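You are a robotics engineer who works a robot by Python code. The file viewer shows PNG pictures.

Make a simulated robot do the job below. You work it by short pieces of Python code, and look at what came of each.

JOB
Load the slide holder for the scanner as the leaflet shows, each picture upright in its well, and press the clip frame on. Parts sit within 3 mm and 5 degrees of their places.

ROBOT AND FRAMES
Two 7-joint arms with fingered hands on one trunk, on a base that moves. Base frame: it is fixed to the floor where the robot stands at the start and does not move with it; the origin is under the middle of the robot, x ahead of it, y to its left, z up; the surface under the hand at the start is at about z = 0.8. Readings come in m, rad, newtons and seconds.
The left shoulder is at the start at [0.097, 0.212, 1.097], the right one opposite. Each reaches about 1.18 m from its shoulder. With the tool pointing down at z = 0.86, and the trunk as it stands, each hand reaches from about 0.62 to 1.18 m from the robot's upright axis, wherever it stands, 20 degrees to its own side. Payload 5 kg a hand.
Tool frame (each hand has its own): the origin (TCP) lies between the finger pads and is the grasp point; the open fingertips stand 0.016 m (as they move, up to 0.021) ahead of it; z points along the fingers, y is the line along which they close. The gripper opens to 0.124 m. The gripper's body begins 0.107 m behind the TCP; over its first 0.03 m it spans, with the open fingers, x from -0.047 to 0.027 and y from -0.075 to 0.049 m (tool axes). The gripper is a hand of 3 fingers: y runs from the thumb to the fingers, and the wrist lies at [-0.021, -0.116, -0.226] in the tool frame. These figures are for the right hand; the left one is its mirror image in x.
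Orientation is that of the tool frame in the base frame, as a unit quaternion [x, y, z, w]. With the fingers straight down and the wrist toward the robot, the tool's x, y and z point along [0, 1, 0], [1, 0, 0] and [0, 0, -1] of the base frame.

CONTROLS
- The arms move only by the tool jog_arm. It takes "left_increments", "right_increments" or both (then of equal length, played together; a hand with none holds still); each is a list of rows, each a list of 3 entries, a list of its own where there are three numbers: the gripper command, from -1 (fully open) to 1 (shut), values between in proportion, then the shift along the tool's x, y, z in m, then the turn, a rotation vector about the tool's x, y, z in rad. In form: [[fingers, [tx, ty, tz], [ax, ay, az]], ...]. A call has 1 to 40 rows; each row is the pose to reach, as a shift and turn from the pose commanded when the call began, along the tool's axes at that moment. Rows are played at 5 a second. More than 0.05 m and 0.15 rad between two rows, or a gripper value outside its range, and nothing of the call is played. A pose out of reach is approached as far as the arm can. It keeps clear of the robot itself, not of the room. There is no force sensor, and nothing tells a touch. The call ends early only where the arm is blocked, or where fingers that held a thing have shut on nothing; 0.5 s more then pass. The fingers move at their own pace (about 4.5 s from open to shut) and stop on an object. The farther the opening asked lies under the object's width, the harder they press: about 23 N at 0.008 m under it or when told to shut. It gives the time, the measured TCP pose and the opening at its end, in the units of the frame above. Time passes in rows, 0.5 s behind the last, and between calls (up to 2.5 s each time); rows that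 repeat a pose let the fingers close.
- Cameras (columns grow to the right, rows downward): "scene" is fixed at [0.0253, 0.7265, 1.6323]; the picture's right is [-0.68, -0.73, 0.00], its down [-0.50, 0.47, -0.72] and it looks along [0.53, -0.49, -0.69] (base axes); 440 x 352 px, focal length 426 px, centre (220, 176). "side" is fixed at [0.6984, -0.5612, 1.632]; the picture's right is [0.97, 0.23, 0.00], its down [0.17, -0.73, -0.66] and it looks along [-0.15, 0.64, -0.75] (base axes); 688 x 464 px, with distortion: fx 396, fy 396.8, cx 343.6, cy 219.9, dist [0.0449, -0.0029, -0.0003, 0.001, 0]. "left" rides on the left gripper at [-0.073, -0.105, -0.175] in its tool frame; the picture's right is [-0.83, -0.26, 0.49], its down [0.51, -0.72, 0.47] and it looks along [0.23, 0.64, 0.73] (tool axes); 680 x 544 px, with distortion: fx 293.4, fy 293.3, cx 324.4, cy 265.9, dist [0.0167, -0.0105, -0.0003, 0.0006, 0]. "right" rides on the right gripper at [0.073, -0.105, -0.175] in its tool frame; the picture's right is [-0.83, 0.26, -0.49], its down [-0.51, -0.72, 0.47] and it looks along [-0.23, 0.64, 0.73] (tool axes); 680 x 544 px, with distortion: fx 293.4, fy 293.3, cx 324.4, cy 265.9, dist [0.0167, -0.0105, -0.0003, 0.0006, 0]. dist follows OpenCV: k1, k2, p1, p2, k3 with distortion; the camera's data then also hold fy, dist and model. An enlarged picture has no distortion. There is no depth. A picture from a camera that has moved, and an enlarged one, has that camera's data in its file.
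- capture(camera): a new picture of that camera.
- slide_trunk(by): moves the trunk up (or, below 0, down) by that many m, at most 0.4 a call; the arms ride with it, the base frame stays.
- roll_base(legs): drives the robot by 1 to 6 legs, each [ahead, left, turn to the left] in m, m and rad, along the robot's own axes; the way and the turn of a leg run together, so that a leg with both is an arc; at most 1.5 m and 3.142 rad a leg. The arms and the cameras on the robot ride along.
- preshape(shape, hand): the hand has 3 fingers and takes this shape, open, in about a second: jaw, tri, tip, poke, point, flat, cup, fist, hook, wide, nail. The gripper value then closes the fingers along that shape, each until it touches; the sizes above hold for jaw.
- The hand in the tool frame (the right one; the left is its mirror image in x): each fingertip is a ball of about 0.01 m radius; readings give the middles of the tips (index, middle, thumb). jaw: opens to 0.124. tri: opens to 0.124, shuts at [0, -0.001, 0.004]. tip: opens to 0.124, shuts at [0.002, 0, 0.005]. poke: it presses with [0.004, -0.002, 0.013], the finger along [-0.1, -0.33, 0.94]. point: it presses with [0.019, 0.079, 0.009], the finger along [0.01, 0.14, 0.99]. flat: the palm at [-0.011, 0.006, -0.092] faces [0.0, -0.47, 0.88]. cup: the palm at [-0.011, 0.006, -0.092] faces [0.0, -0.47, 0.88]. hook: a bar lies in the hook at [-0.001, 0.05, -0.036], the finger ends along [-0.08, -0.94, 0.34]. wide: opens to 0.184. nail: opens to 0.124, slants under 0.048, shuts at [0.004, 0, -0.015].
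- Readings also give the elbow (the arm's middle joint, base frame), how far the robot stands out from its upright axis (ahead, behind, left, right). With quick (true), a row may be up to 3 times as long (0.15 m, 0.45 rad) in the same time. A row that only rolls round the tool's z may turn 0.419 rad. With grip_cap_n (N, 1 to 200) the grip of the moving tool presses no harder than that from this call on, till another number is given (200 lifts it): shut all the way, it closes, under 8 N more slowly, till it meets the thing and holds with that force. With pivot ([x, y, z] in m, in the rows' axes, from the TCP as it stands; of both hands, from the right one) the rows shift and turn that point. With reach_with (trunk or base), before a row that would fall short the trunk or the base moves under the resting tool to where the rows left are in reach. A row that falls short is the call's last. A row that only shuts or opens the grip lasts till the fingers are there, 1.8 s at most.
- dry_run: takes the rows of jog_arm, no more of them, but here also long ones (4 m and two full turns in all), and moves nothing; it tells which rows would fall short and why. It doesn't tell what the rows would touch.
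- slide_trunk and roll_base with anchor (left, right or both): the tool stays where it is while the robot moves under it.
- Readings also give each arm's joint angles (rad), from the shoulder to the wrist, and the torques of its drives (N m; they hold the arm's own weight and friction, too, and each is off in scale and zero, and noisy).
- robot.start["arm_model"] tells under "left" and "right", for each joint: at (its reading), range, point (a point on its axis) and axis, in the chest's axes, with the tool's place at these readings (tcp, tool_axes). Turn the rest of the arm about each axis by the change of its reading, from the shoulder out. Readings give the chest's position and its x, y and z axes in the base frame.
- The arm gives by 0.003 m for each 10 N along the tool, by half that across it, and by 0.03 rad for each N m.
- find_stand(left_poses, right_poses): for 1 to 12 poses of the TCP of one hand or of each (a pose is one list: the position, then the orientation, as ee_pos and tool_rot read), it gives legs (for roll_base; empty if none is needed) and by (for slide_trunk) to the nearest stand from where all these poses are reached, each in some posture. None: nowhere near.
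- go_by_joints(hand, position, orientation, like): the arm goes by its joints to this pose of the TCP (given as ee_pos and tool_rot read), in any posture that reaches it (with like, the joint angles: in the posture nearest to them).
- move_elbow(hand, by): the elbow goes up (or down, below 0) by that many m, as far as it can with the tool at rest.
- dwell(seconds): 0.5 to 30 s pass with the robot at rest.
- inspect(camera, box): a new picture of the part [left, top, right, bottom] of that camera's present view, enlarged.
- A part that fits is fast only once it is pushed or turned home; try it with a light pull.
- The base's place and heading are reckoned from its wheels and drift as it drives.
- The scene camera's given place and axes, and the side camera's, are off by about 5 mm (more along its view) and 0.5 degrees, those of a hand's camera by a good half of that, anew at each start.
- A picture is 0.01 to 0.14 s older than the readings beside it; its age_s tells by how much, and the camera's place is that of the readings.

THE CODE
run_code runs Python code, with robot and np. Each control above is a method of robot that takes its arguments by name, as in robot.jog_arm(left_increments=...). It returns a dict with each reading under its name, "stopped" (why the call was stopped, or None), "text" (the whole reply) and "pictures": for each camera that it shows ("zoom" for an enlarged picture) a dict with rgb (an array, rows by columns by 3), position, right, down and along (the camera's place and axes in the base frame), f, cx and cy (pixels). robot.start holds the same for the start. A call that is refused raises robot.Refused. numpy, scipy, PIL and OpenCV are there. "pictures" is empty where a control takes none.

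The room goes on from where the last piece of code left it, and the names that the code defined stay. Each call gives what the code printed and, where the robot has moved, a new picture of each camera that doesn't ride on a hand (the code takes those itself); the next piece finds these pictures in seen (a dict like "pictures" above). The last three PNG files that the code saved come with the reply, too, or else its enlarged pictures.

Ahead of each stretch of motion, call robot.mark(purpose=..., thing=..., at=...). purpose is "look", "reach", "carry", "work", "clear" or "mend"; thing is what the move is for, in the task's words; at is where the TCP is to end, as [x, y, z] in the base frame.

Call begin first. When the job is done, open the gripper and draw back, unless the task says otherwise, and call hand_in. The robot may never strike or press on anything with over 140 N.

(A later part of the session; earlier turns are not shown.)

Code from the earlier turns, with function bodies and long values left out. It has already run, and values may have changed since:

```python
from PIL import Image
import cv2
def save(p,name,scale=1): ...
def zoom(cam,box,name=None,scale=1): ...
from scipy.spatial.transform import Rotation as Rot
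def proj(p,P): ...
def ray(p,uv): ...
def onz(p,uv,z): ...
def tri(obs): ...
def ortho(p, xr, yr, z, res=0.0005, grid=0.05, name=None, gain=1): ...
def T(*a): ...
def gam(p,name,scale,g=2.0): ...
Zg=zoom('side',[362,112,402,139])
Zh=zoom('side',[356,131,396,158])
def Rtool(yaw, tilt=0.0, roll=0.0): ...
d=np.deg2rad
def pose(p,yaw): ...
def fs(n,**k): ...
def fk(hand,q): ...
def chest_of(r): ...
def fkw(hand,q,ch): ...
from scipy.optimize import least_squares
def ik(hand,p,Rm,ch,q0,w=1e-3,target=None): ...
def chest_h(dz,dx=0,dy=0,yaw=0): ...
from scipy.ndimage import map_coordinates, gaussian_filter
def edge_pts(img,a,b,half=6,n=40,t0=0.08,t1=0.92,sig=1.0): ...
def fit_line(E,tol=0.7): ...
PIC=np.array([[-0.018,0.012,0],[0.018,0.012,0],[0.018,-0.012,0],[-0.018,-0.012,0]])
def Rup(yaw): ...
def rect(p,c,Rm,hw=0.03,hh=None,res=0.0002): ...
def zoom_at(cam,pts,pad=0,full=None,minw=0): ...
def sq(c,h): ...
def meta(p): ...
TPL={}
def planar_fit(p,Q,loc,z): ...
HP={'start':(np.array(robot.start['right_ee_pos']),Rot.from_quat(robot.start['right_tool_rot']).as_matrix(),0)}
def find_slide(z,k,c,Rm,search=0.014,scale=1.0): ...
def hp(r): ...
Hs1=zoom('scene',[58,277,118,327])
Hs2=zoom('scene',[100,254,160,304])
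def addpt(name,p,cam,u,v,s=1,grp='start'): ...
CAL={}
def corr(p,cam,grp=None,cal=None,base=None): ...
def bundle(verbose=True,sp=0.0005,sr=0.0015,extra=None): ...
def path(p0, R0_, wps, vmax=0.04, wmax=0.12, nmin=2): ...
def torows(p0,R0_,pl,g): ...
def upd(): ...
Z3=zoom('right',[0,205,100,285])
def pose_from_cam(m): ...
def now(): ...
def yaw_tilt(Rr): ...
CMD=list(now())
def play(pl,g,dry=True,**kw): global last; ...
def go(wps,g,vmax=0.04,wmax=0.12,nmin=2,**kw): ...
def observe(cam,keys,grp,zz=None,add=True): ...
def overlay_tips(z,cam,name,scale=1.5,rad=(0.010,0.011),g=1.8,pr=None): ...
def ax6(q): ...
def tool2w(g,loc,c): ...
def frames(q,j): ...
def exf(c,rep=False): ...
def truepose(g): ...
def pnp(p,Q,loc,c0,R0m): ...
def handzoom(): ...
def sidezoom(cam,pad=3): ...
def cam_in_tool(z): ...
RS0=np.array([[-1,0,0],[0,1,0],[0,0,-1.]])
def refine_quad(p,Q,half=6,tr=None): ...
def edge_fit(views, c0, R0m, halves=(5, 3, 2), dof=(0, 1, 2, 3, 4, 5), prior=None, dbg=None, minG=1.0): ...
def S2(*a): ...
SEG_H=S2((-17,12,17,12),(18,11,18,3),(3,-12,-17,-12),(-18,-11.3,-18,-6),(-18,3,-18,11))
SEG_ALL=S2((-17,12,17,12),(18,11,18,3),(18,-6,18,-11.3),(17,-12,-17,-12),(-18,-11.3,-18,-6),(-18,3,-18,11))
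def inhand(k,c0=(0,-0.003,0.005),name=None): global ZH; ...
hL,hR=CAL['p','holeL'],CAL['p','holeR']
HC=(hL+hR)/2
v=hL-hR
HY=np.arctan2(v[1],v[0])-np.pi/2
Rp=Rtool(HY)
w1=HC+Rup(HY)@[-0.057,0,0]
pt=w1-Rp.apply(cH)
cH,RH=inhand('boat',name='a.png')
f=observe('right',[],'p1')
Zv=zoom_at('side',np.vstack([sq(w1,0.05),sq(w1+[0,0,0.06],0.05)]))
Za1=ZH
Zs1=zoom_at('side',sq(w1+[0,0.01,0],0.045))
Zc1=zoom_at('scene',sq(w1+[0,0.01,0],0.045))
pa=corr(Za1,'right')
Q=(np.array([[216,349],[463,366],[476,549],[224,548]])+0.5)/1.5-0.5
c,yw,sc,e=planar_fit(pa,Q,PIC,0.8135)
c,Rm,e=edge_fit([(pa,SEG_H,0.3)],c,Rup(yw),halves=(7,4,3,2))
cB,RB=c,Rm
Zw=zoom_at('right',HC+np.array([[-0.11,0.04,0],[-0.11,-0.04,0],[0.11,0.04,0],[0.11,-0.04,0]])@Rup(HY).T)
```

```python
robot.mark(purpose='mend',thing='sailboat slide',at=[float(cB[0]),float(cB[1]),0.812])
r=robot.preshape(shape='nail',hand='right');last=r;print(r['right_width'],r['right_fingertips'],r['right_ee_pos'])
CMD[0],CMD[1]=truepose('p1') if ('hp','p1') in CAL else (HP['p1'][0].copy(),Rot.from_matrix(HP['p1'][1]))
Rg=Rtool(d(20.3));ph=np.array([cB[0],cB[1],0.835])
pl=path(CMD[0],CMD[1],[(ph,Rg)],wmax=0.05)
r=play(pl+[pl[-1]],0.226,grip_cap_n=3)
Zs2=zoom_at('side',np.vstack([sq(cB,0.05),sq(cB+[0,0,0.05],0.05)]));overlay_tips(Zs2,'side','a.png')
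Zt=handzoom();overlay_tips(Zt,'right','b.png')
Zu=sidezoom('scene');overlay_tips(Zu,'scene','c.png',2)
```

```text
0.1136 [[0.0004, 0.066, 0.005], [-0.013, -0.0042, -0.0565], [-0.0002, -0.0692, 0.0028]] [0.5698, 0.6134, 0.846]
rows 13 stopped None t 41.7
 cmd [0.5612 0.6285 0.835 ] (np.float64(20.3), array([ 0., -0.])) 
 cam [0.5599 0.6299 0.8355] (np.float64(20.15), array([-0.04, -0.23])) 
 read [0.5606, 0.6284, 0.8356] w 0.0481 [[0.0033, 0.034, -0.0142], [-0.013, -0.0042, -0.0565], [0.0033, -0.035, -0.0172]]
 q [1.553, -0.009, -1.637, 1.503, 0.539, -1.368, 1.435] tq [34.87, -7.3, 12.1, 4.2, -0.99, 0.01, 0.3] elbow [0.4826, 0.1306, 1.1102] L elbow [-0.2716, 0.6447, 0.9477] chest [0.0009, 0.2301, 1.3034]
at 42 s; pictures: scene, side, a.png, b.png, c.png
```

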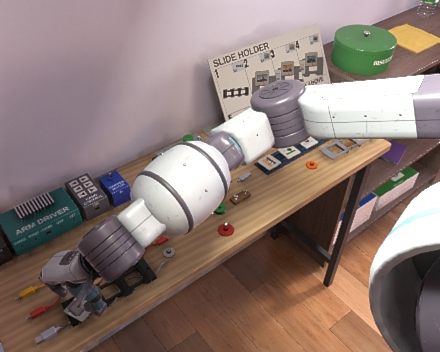

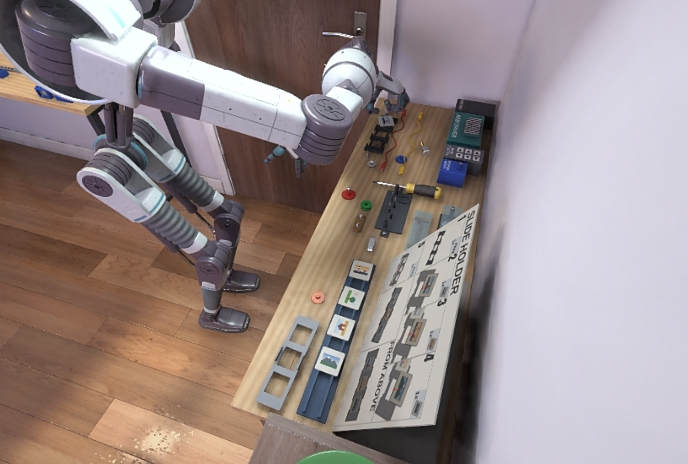

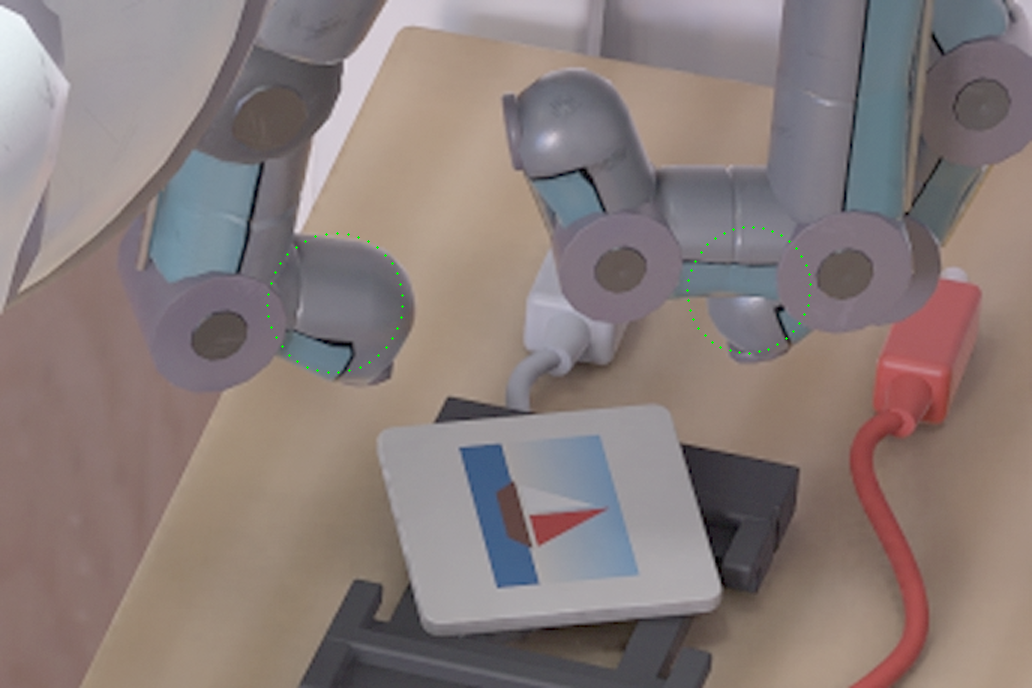

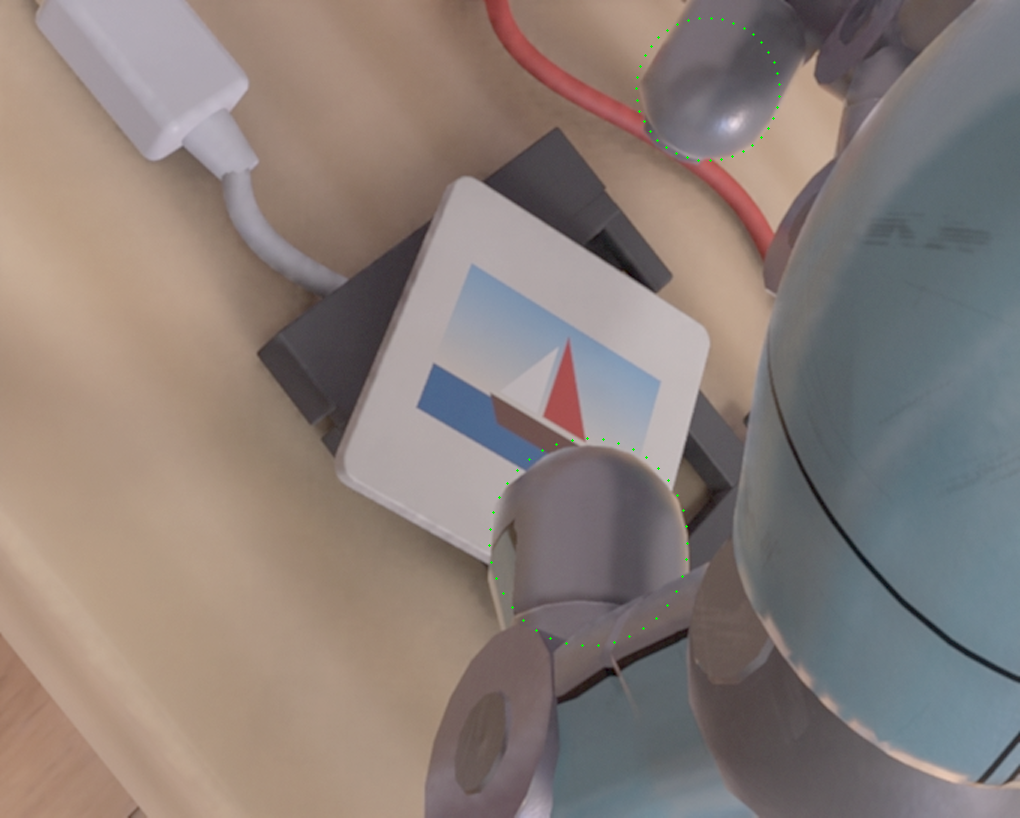

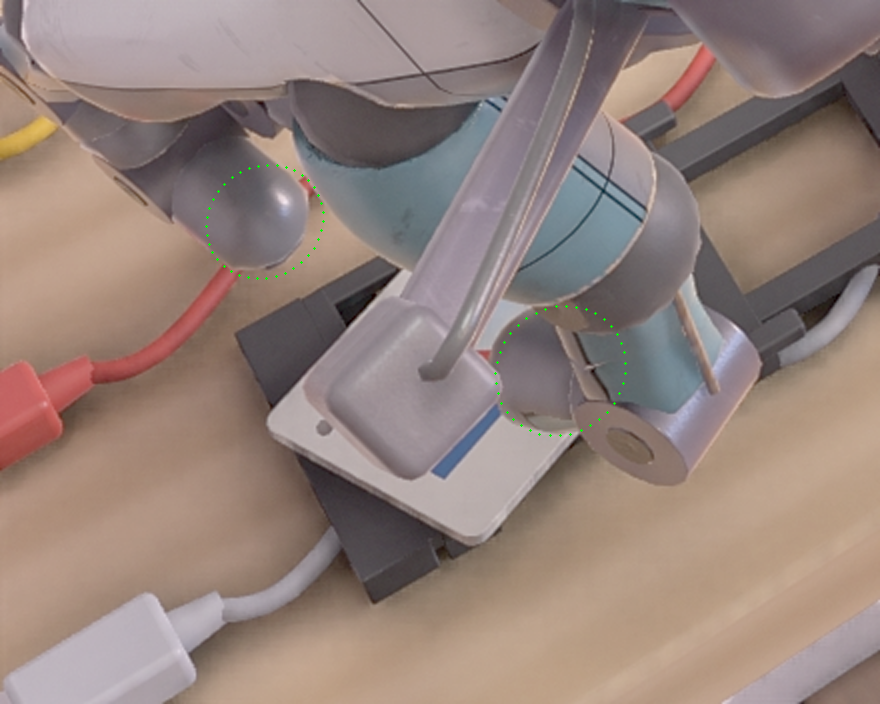

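```python
f=observe('right',[],'p2');p,Rr=now()
ti=p+Rr.apply(last['right_fingertips'][0]);tt=p+Rr.apply(last['right_fingertips'][2])
Zi_=zoom_at('side',sq(ti,0.02));Zt_=zoom_at('side',sq(tt,0.02))
ims=[]
for z in (Zt_,Zi_): ims.append((255*(z['rgb']/255.)**0.6).astype(np.uint8))
Image.fromarray(np.hstack([i[:min(j.shape[0] for j in ims)] for i in ims])).save('a.png')
# nail tips on the tool's plane x=0.0033
def onplane(pc,uv,P0,n):
    dd=ray(pc,uv);return pc['position']+dd*((P0-pc['position'])@n)/(dd@n)
for uv in [(391,366),(390,380),(360,385),(728,346),(733,360),(218,335)]:
    X=onplane(corr(Zs2,'side'),(np.array(uv)+0.5)/1.5-0.5,ti,Rr.apply([1,0,0]));print(uv,Rr.inv().apply(X-p))
ortho(corr(Zt,'right'),[0.52,0.61],[0.585,0.675],0.8102,res=0.0001,grid=0.01,name='b.png',gain=2)
ortho(corr(Hs1,'scene'),[0.52,0.61],[0.55,0.675],0.8102,res=0.0001,grid=0.01,name='c.png',gain=2)
```

```text
(391, 366) [ 0.0033 -0.0249 -0.0043]
(390, 380) [ 0.0033 -0.0249 -0.0017]
(360, 385) [ 0.0033 -0.0299 -0.0011]
(728, 346) [ 0.0033  0.0316 -0.0036]
(733, 360) [ 0.0033  0.0327 -0.0009]
(218, 335) [ 0.0033 -0.0541 -0.0126]
at 42 s; pictures: a.png, b.png, c.png
```

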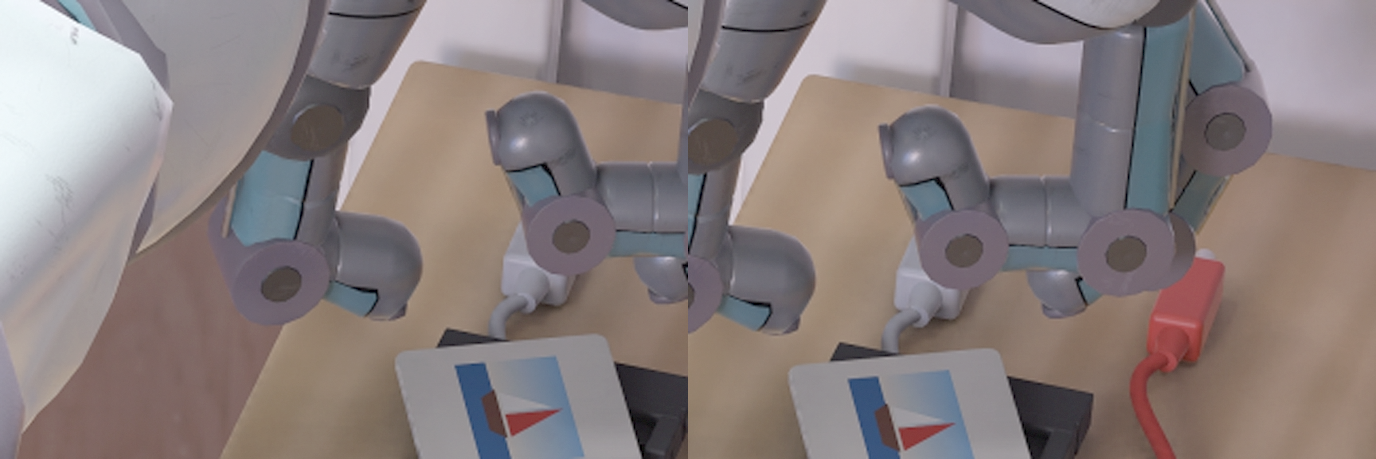

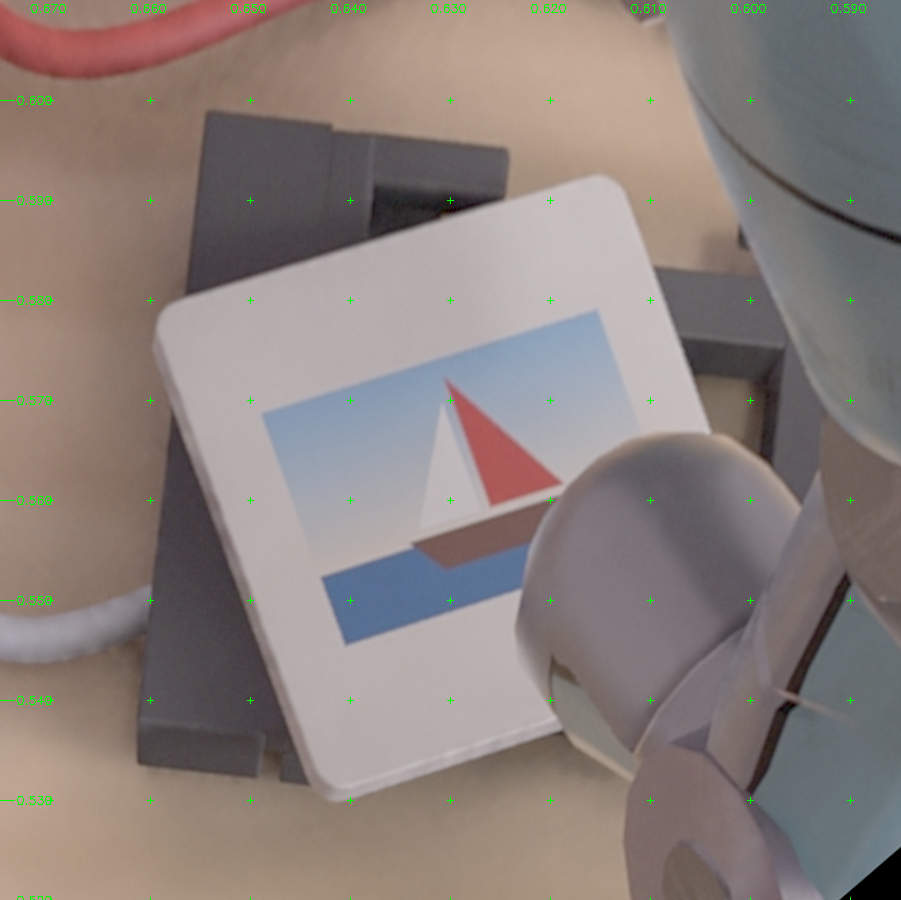

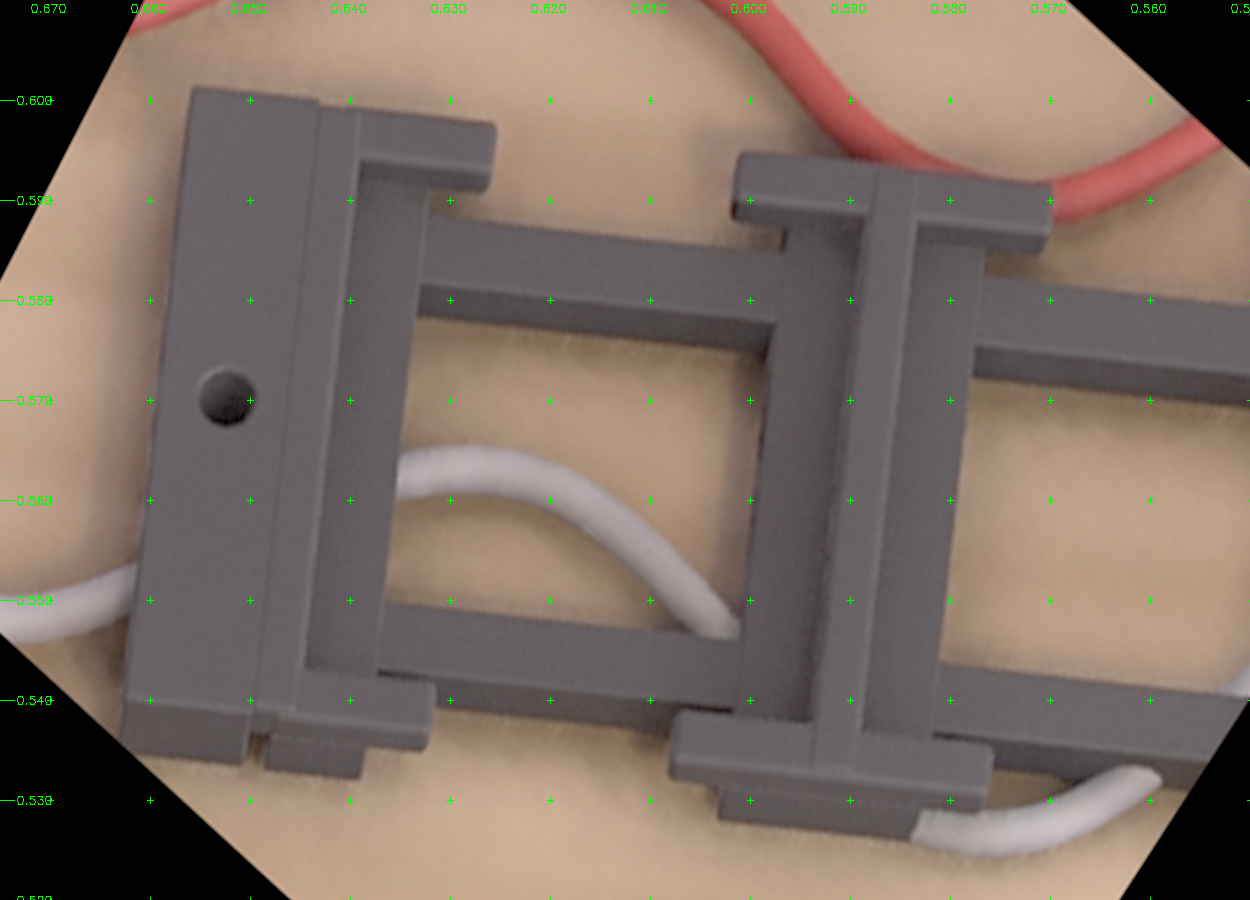

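```python
HPAR0=np.array([98.8,86.2,30.8,8.4,30.4,25.6,56.0,12.2,3.3,18,16,22.5])/1e3
def hboxes(q):
    a,b,hv,H,wv,wi,P,nh,fd,wu,ww,rv=q;B=[]
    for s in (1,-1):
        def add(u0,u1,v0,v1,w0,w1): B.append([min(s*u0,s*u1),max(s*u0,s*u1),min(v0,v1),max(v0,v1),w0,w1])
        add(b,a,-hv,hv,-H,0);add(wu,P-wu,-wv,wv,-H,-fd);add(P+wu,1.5*P,-wv,wv,-H,-fd);add(wi,P-wi,-wv,wv,-fd,0);add(P+wi,b,-wv,wv,-fd,0)
        for t in (1,-1):
            add(0,1.5*P,t*ww,t*rv,-H,-fd);add(nh,P-nh,t*wi,t*wv,-fd,0);add(P+nh,b,t*wi,t*wv,-fd,0)
    return np.array(B).reshape(-1,3,2)
def hits(o,D,B):
    with np.errstate(divide='ignore',invalid='ignore'):
        t=(B[None]-o[None,None,:,None])/D[:,None,:,None]
    return (t.min(3).max(2)<t.max(3).min(2)).any(1)
def box_pts(B,I): return B[I[:,0].astype(int),:,0]*(1-I[:,1:4])+B[I[:,0].astype(int),:,1]*I[:,1:4]
def sil_obs(pc,c,Rm,B,half=8,step=0.0015,test=None):
    I=[]
    for bi,b in enumerate(B):
        for ax in range(3):
            n=int((b[ax,1]-b[ax,0]-0.001)/step)
            o=[k for k in range(3) if k!=ax]
            for i in (0,1):
                for j in (0,1):
                    for t in (np.arange(n)+1)/(n+1):
                        fr=[0,0,0];fr[ax]=t;fr[o[0]]=i;fr[o[1]]=j;I.append([bi]+fr+[ax])
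    I=np.array(I);X=box_pts(B,I);o=Rm.T@(pc['position']-c);T_=np.eye(3)[I[:,4].astype(int)]
    N=np.cross(X-o,T_);N/=np.linalg.norm(N,axis=1)[:,None]
    h=lambda k,t=0:hits(o,X+k*N+t*T_-o,B)
    fr=lambda s:~(h(s*2e-5)|h(s*6e-4)|h(s*1.2e-3)|h(s*4e-4,7e-4)|h(s*4e-4,-7e-4))
    f1,f2=fr(1),fr(-1);keep=f1^f2;N[f2]*=-1;I,X,N,T_=I[keep],X[keep],N[keep],T_[keep]
    uv=proj(pc,c+X@Rm.T);tu=proj(pc,c+(X+1e-4*T_)@Rm.T)-uv;tu/=np.linalg.norm(tu,axis=1)[:,None];nu=np.stack([-tu[:,1],tu[:,0]],1)
    nu*=np.sign(((proj(pc,c+(X+1e-4*N)@Rm.T)-uv)*nu).sum(1))[:,None]
    img=pc['rgb'].astype(float);Hh,Ww=img.shape[:2];s=np.arange(-half-4,half+4.01,0.25);out=[]
    for k in range(len(I)):
        if not(half+5<uv[k,0]<Ww-half-5 and half+5<uv[k,1]<Hh-half-5): continue
        P=uv[k]+s[:,None]*nu[k];pr=np.stack([map_coordinates(img[...,ch_],[P[:,1],P[:,0]],order=1) for ch_ in range(3)],-1)
        pr=gaussian_filter(pr,(2.5,0),mode='nearest');sig=pr[:,0] if test is None else pr[:,0]-pr[:,2];g=np.gradient(sig);i=16+int(np.argmax(g[16:-16]))
        if i==16 or i==len(s)-17: continue
        a_,b_=pr[i-14],pr[i+14]
        if test is None:
            if not(a_.max()<80 and abs(a_[0]-a_[2])<14 and b_[0]>a_[0]+30 and 1.15<b_[0]/b_[2] and b_[1]>0.62*b_[0]): continue
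        elif not test(a_,b_): continue
        dd=0.5*(g[i-1]-g[i+1])/(g[i-1]-2*g[i]+g[i+1]-1e-9)
        out.append(np.r_[I[k],uv[k]+(s[i]+0.25*dd)*nu[k],nu[k]])
    return np.array(out)
def sil_res(pc,c,Rm,B,O):
    W=c+box_pts(B,O)@Rm.T;dist=(W-pc['position'])@pc['along']
    return ((proj(pc,W)-O[:,5:7])*O[:,7:9]).sum(1)/pc['f']*dist
def sil_fit(pc,c,Rm,B,halves=(14,7,4),test=None):
    for h in halves:
        O=sil_obs(pc,c,Rm,B,h,test=test)
        f=lambda x:np.r_[sil_res(pc,c+x[:3],Rot.from_rotvec(x[3:]).as_matrix()@Rm,B,O)/(0.00005*h),x[:3]/0.003,x[3:]/0.01]
        x=least_squares(f,np.zeros(6),x_scale=0.001,loss='cauchy').x;c=c+x[:3];Rm=Rot.from_rotvec(x[3:]).as_matrix()@Rm
    e=sil_res(pc,c,Rm,B,O);return c,Rm,O,e
HV=[]
for z,cam,g in [(Hs1,'scene',None),(Hs2,'scene',None),(Zg,'side',None),(Zh,'side',None),(Zw,'right','p1'),(Za1,'right','p1'),(Zt,'right','p2'),(Z3,'right','b1'),(Zs2,'side',None),(Zc1,'scene',None)]:
    c,Rm,O,e=sil_fit(corr(z,cam),HC,Rup(HY),hboxes(HPAR0));print(cam,g,c,Rot.from_matrix(Rm).as_euler('zyx',degrees=True).round(2),len(O),np.median(np.abs(e)).round(5))
    HV.append((meta(z),cam,g,O))
_=HV.pop();_=HV.pop()
def exf2(c,rep=False):
    res=[exf(c)];B=hboxes(c['hpar']);h=c['holder']
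    for m,cam,g,O in HV:
        e=sil_res(corr(m,cam,g,c),h[:3],Rup(h[3]),B,O);res.append(e/0.0002)
        if rep: print(cam,g,np.median(np.abs(e)).round(5))
    return np.concatenate(res)
EX=({'hub':(np.array([0.04,0]),np.array([0.02,0.0005])),'hpar':(HPAR0,np.full(12,0.001)),'holder':(np.r_[HC,HY],None)},exf2)
_=bundle(True,sp=0.0007,extra=EX);upd();exf2(CAL,True)
```

```text
scene None [0.5579 0.5614 0.8132] [-96.23  -0.61  -0.06] 223 0.0001
scene None [0.5573 0.5617 0.8142] [-96.2   -0.51   0.27] 295 7e-05
side None [0.5613 0.5489 0.8187] [-96.23  -0.11  -0.42] 283 0.00011
side None [0.5618 0.5456 0.8214] [-96.23  -0.3   -0.25] 218 0.00014
right p1 [0.5577 0.5602 0.8111] [-96.25  -0.21   0.11] 221 8e-05
right p1 [0.5576 0.5602 0.811 ] [-96.36  -0.46   0.02] 80 5e-05
right p2 [0.5567 0.5598 0.8118] [-96.4    0.43  -0.23] 64 3e-05
right b1 [0.56   0.5578 0.8167] [-96.82   0.12   0.63] 66 0.00011
side None [0.5604 0.5535 0.8149] [-96.49  -0.06   0.02] 73 5e-05
scene None [0.5575 0.5614 0.8135] [-96.26  -0.47   0.14] 96 6e-05
cost 259.20086020860936 1824
scene [-0.0058  0.006   0.0005  0.0079  0.0021 -0.0104] +- [0.0009 0.0013 0.0009 0.001  0.0009 0.0009]
side [ 0.0052 -0.0072  0.008   0.0016 -0.0081 -0.0015] +- [0.0009 0.0006 0.0009 0.0004 0.0008 0.0009]
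right [-0.0015  0.0028  0.0015 -0.0085  0.0006 -0.0048] +- [0.0005 0.0005 0.0003 0.0011 0.001  0.0011]
scale [0.9977] +- [0.001]
zs [0.8162] +- [0.0006]
('s', 'light') [ 0.6079 -0.0055  1.5317] +- [0.0004 0.0004 0.0014]
('s', 'tree') [ 0.6019 -0.0862 -0.126 ] +- [0.0004 0.0004 0.0014]
('s', 'house') [ 0.5962 -0.163   3.0331] +- [0.0005 0.0005 0.0015]
('s', 'mount') [ 0.5919 -0.2412  1.4626] +- [0.0005 0.0005 0.0012]
('s', 'boat') [ 0.5864 -0.3213 -1.6091] +- [0.0006 0.0006 0.0013]
('hp', 'start') [-0.0001  0.0003  0.0006  0.0001  0.0005 -0.0005] +- [0.0005 0.0005 0.0003 0.0008 0.0009 0.0011]
('hp', 'up') [ 0.0001 -0.0003 -0.0003 -0.0005  0.0003  0.0004] +- [0.0005 0.0005 0.0004 0.0009 0.001  0.0011]
('hp', 'b1') [-0.0004 -0.0006 -0.0013 -0.0005  0.0003  0.0002] +- [0.0005 0.0005 0.0004 0.0009 0.0012 0.0007]
('hp', 'h1') [ 0.     -0.0004 -0.0006 -0.0009  0.0004 -0.0011] +- [0.0004 0.0004 0.0003 0.0011 0.0012 0.0008]
('hp', 'g1') [-0.      0.0003  0.0003  0.0004  0.0001  0.0007] +- [0.0004 0.0004 0.0003 0.0012 0.0013 0.0008]
('hp', 'g2') [ 0.0001  0.0002 -0.0001 -0.0002 -0.0003  0.0003] +- [0.0004 0.0004 0.0004 0.0015 0.0015 0.0011]
('hp', 'p1') [ 0.     -0.0001  0.0004  0.001   0.0002 -0.0001] +- [0.0005 0.0005 0.0003 0.001  0.0012 0.0008]
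('hp', 'p2') [ 0.0002  0.0003  0.0008 -0.0001 -0.0005  0.0004] +- [0.0005 0.0005 0.0004 0.0014 0.0015 0.0012]
('base', 0) [0.0009 0.0041 0.0037] +- [0.0009 0.001  0.0013]
('p', 'holeL') [0.5679 0.6511 0.8107] +- [0.0008 0.0008 0.0009]
('p', 'holeR') [0.548  0.4679 0.8108] +- [0.0006 0.0006 0.0008]
('p', 'FL') [0.5991 0.6546 0.8103] +- [0.0009 0.0008 0.0009]
('p', 'NL') [0.5378 0.661  0.8103] +- [0.0009 0.0008 0.0009]
('p', 'FR') [0.5779 0.4578 0.8105] +- [0.0006 0.0006 0.0008]
('p', 'NR') [0.5165 0.4648 0.8105] +- [0.0007 0.0007 0.0009]
('p', 'NRb') [0.5167 0.4647 0.8023] +- [0.0007 0.0007 0.0009]
('p', 'shelf') [ 0.5308 -0.3868  0.9219] +- [0.0007 0.0007 0.0008]
('p', 'fw1') [ 0.5175 -0.3337  0.8124] +- [0.0007 0.0007 0.0009]
('p', 'fw2') [ 0.4798 -0.3291  0.813 ] +- [0.0007 0.0006 0.0009]
('p', 'fw3') [ 0.4847 -0.2872  0.8136] +- [0.0006 0.0006 0.0009]
('p', 'fw4') [ 0.5224 -0.2923  0.8129] +- [0.0007 0.0006 0.0009]
('p', 'tray') [ 0.5531 -0.3502  0.8049] +- [0.0007 0.0007 0.0009]
('p', 'fl1') [0.5501 0.6346 0.807 ] +- [0.0008 0.0007 0.0009]
('p', 'fl2') [0.5817 0.631  0.8073] +- [0.0008 0.0008 0.0009]
hub [0.0431 0.0004] +- [0.0006 0.0004]
hpar [0.0991 0.0864 0.0309 0.0085 0.0308 0.0256 0.056  0.0122 0.0029 0.0181 0.0162 0.0229] +- [0.0001 0.0002 0.     0.     0.     0.0001 0.0001 0.     0.     0.     0.     0.    ]
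holder [ 0.558   0.5596  0.8104 -0.1085] +- [0.0006 0.0006 0.0006 0.001 ]
scene None 6e-05
scene None 6e-05
side None 6e-05
side None 7e-05
right p1 7e-05
right p1 5e-05
right p2 7e-05
right b1 8e-05
at 42 s; pictures: none, as the robot has not moved
```

```python
HPAR=CAL['hpar'].copy();HC=CAL['holder'][:3].copy();HY=CAL['holder'][3];HB=hboxes(HPAR)
def rel(c,Rm,well=-1):
    Rh=Rup(HY);x=Rh.T@(c-HC)-[well*HPAR[6],0,0];return (x*1000).round(2),np.rad2deg(Rot.from_matrix(Rh.T@Rm).as_rotvec()).round(2)
sc=CAL['scale'][0]
cB,RB,e=edge_fit([(corr(Za1,'right','p1'),SEG_H,0.3),(corr(Zt,'right','p2'),SEG_H,0.3),(corr(Zs2,'side'),SEG_ALL,0.5)],cB,RB,halves=(8,5,3,2));print(cB,rel(cB,RB),e)
for v in (1,-1): print('edge mid',cB+RB@[0,v*0.025,0])
p,Rr=truepose('p2');ti=p+Rr.apply(last['right_fingertips'][0])
for uv in [(391,366),(390,380),(360,385),(728,346),(733,360),(413,310),(709,308)]:
    X=onplane(corr(Zs2,'side'),(np.array(uv)+0.5)/1.5-0.5,ti,Rr.apply([1,0,0]));print(uv,Rr.inv().apply(X-p))
overlay_tips(Zs2,'side','a.png',3,pr=(p,Rr));im=Image.open('a.png').crop((400,380,1700,1320));im.save('a.png')
```

```text
[0.561  0.6284 0.8134] (array([-12.67,  -4.53,   3.03]), array([-0.13,  4.98, 26.67])) [-0.08 -0.08  0.01  0.13  0.03  0.01  0.03  0.04 -0.11 -0.19  0.54 -0.08 -0.21 -0.53  0.14  0.  ]
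edge mid [0.5844 0.6371 0.8138]
edge mid [0.5375 0.6197 0.813 ]
(391, 366) [ 0.0033 -0.0273 -0.0037]
(390, 380) [ 0.0033 -0.0273 -0.0011]
(360, 385) [ 0.0033 -0.0323 -0.0005]
(728, 346) [ 0.0033  0.0291 -0.003 ]
(733, 360) [ 0.0033  0.0302 -0.0002]
(413, 310) [ 0.0033 -0.0243 -0.0141]
(709, 308) [ 0.0033  0.0252 -0.0105]
at 42 s; pictures: a.png
```

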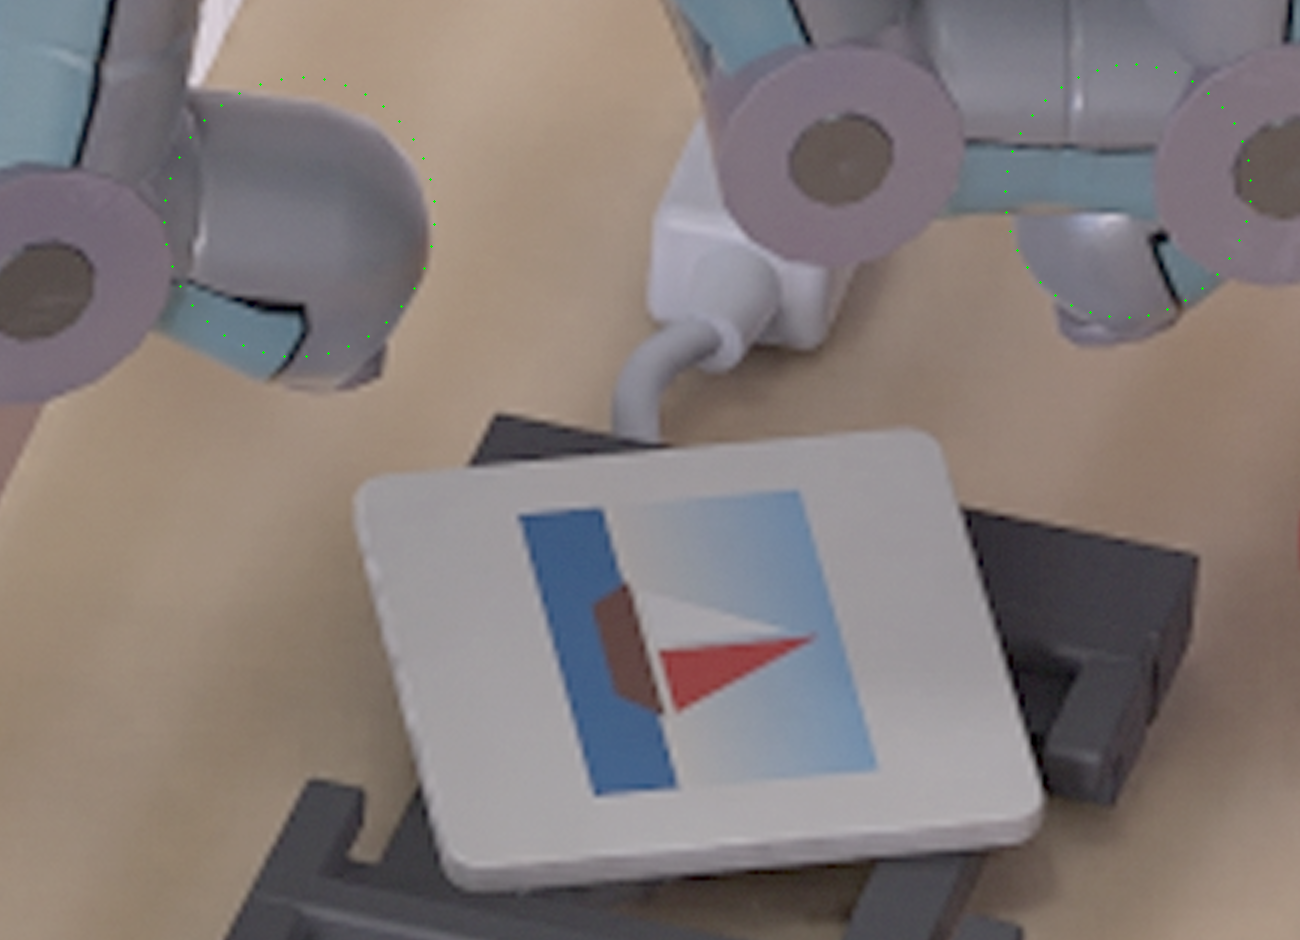

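```python
CMD[0],CMD[1]=truepose('p2')
Rg=Rot.from_matrix(RB@RS0.T);pg=cB-Rg.apply([0.0028,0.0005,-0.0055]);print(pg,yaw_tilt(Rg))
pl=path(CMD[0],CMD[1],[(pg+[0,0,0.010],Rg)],vmax=0.008,wmax=0.05)+[(pg+[0,0,z],Rg) for z in (0.006,0.003,0.001,0.0)]
r=play(pl,0.226)
def handpose(name=None):
    # true hand pose from the holder seen in the hand camera
    full=robot.capture(camera='right')['pictures']['right'];p,Rr=pose_from_cam(full);Rh=Rup(HY)
    zs=[zoom_at('right',HC+np.array([[u0,0.036,0],[u0,-0.036,-0.008],[u1,0.036,0],[u1,-0.036,-0.008]])@Rh.T,full=corr(full,'right')) for u0,u1 in ((-0.105,0),(0,0.105))]
    pcs=[corr(z,'right') for z in zs];x=np.zeros(6)
    def app(x): Ri=Rot.from_rotvec(x[3:]).inv();return p+Ri.apply(HC-p-x[:3]),Ri.as_matrix()@Rh
    for h in (14,7,4):
        Os=[sil_obs(pc,*app(x),HB,h) for pc in pcs]
        f=lambda x:np.r_[np.concatenate([sil_res(pc,*app(x),HB,O) for pc,O in zip(pcs,Os) if len(O)])/(0.00005*h),x[:3]/0.001,x[3:]/0.0015]
        s=least_squares(f,x,x_scale=0.001,loss='cauchy');x=s.x
    pp,RR=p+x[:3],Rot.from_rotvec(x[3:])*Rr
    print('handpose',pp,yaw_tilt(RR),'corr',(x*1000).round(2),[len(O) for O in Os],'med',(np.median(np.abs(s.fun))*0.2).round(3))
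    return pp,RR
hpz=handpose()
Zs3=zoom_at('side',sq(cB+[0,0,0.01],0.055));overlay_tips(Zs3,'side','a.png',pr=hpz)
Zt3=handzoom();overlay_tips(Zt3,'right','b.png')
Zu=sidezoom('scene');overlay_tips(Zu,'scene','c.png',2,pr=hpz)
```

```text
[0.5614 0.6261 0.8077] (np.float64(20.43), array([-1.01,  4.83]))
rows 9 stopped None t 43.8
 cmd [0.5614 0.6261 0.8077] (np.float64(20.43), array([-1.01,  4.83])) 
 cam [0.5623 0.6248 0.8081] (np.float64(20.31), array([-0.71,  5.18])) 
 read [0.5636, 0.625, 0.8064] w 0.0481 [[0.0033, 0.034, -0.0142], [-0.013, -0.0042, -0.0565], [0.0033, -0.035, -0.0172]]
 q [1.494, 0.04, -1.628, 1.515, 0.478, -1.264, 1.468] tq [33.6, -6.3, 11.48, 5.02, -1.01, 0.18, 0.29] elbow [0.4734, 0.1024, 1.0846] L elbow [-0.2716, 0.6447, 0.9477] chest [0.0009, 0.2301, 1.3034]
handpose [0.562  0.6262 0.808 ] (np.float64(20.47), array([-0.9 ,  5.18])) corr [-0.37  1.49 -0.1   1.12 -3.05  2.9 ] [73, 158] med 0.044
at 44 s; pictures: scene, side, a.png, b.png, c.png
```

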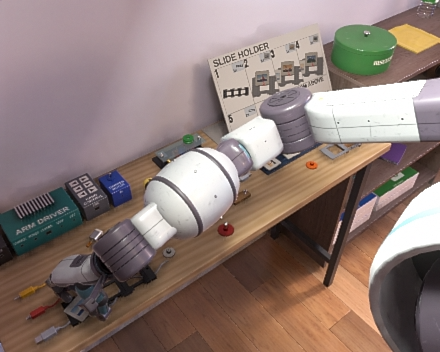

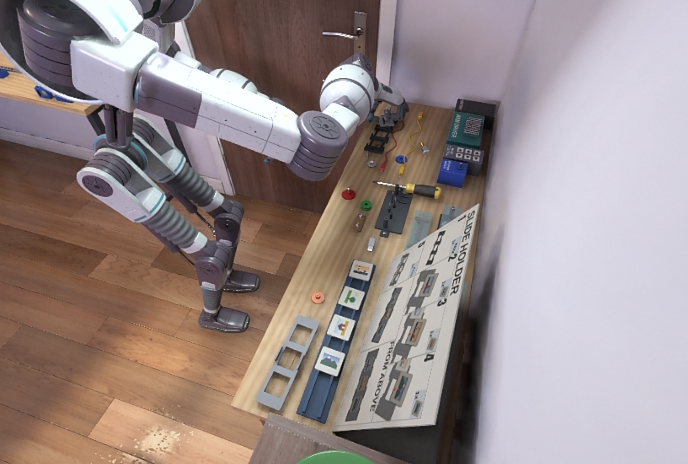

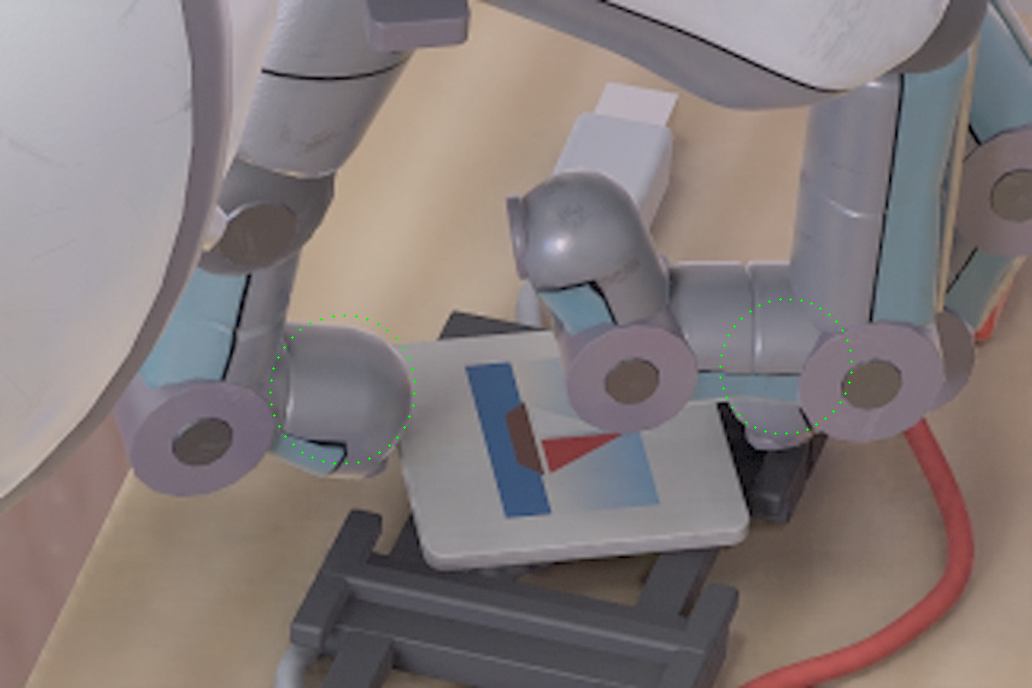

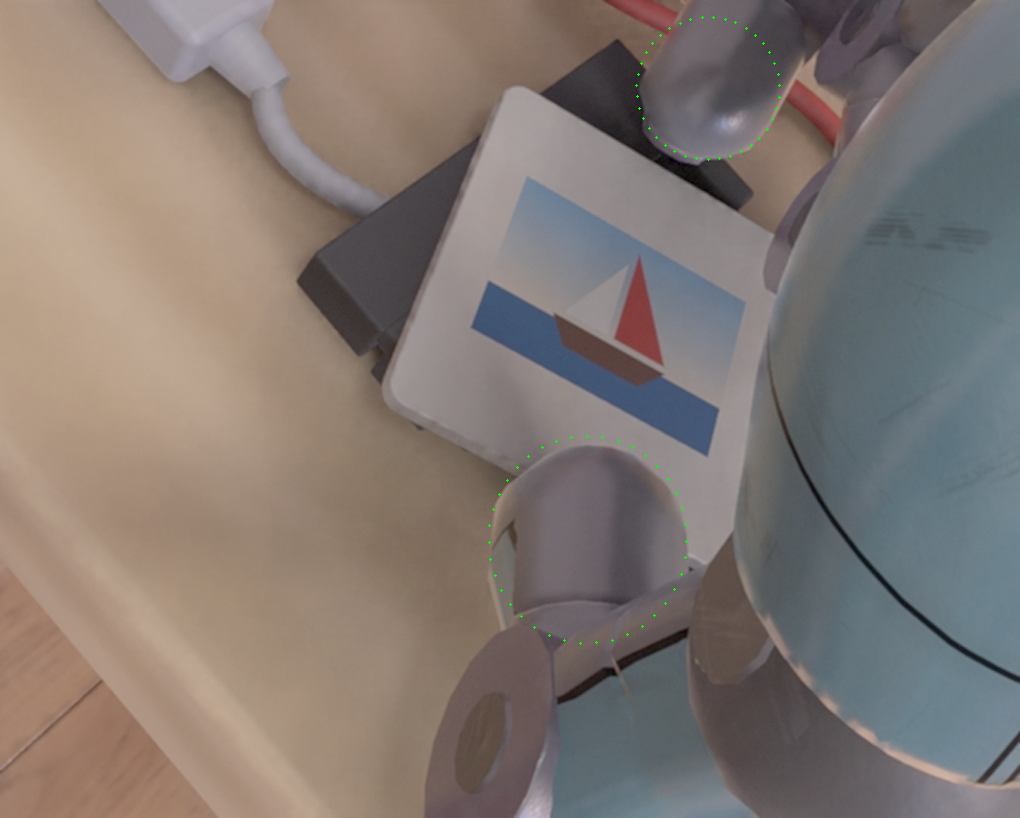

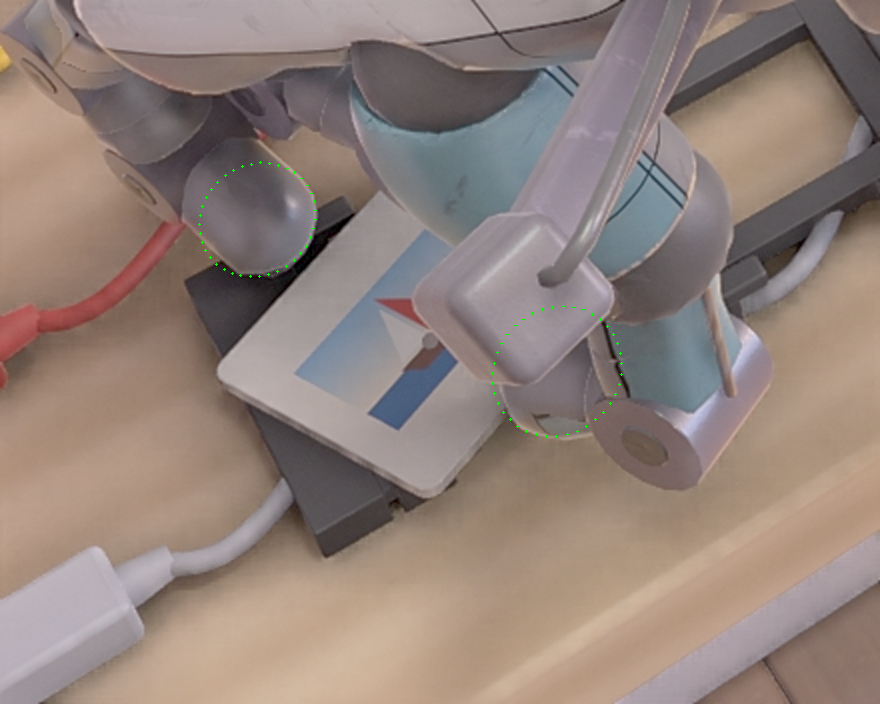

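```python
pg2=pg+[0,0,-0.001]
r=play([(pg2,Rg)]*3,[0.226,1,1],grip_cap_n=3)
SEG_H=SEG_ALL
cH,RH=inhand('boat',c0=(0.002,0,-0.005),name='b.png')
hpz=handpose()
Zs3=zoom_at('side',sq(cB+[0,0,0.01],0.055));gam(Zs3,'a.png',1.5,1.7)
Zu=sidezoom('scene');gam(Zu,'c.png',2,1.7)
```

```text
rows 3 stopped None t 45.0
 cmd [0.5614 0.6261 0.8067] (np.float64(20.43), array([-1.01,  4.83])) 
 cam [0.5619 0.6263 0.8059] (np.float64(20.32), array([-0.73,  5.15])) 
 read [0.5621, 0.6244, 0.8062] w 0.0423 [[0.003, 0.0322, -0.014], [-0.0127, -0.0038, -0.0626], [0.0028, -0.0323, -0.016]]
 q [1.492, 0.038, -1.628, 1.513, 0.478, -1.262, 1.47] tq [34.56, -6.94, 11.94, 5.37, -1.03, 0.11, 0.26] elbow [0.4743, 0.1055, 1.0838] L elbow [-0.2716, 0.6447, 0.9477] chest [0.0009, 0.2301, 1.3033]
in hand boat [ 0.0023  0.0004 -0.0066] [-0.15 -1.1   0.06] [ 0.   -0.07  0.1   0.    0.1  -0.1 ] 0.95
handpose [0.5612 0.6267 0.8068] (np.float64(20.48), array([-0.86,  5.21])) corr [-0.71  0.41  0.92  1.77 -1.68  2.82] [77, 168] med 0.043
at 45 s; pictures: scene, side, b.png, a.png, c.png
```

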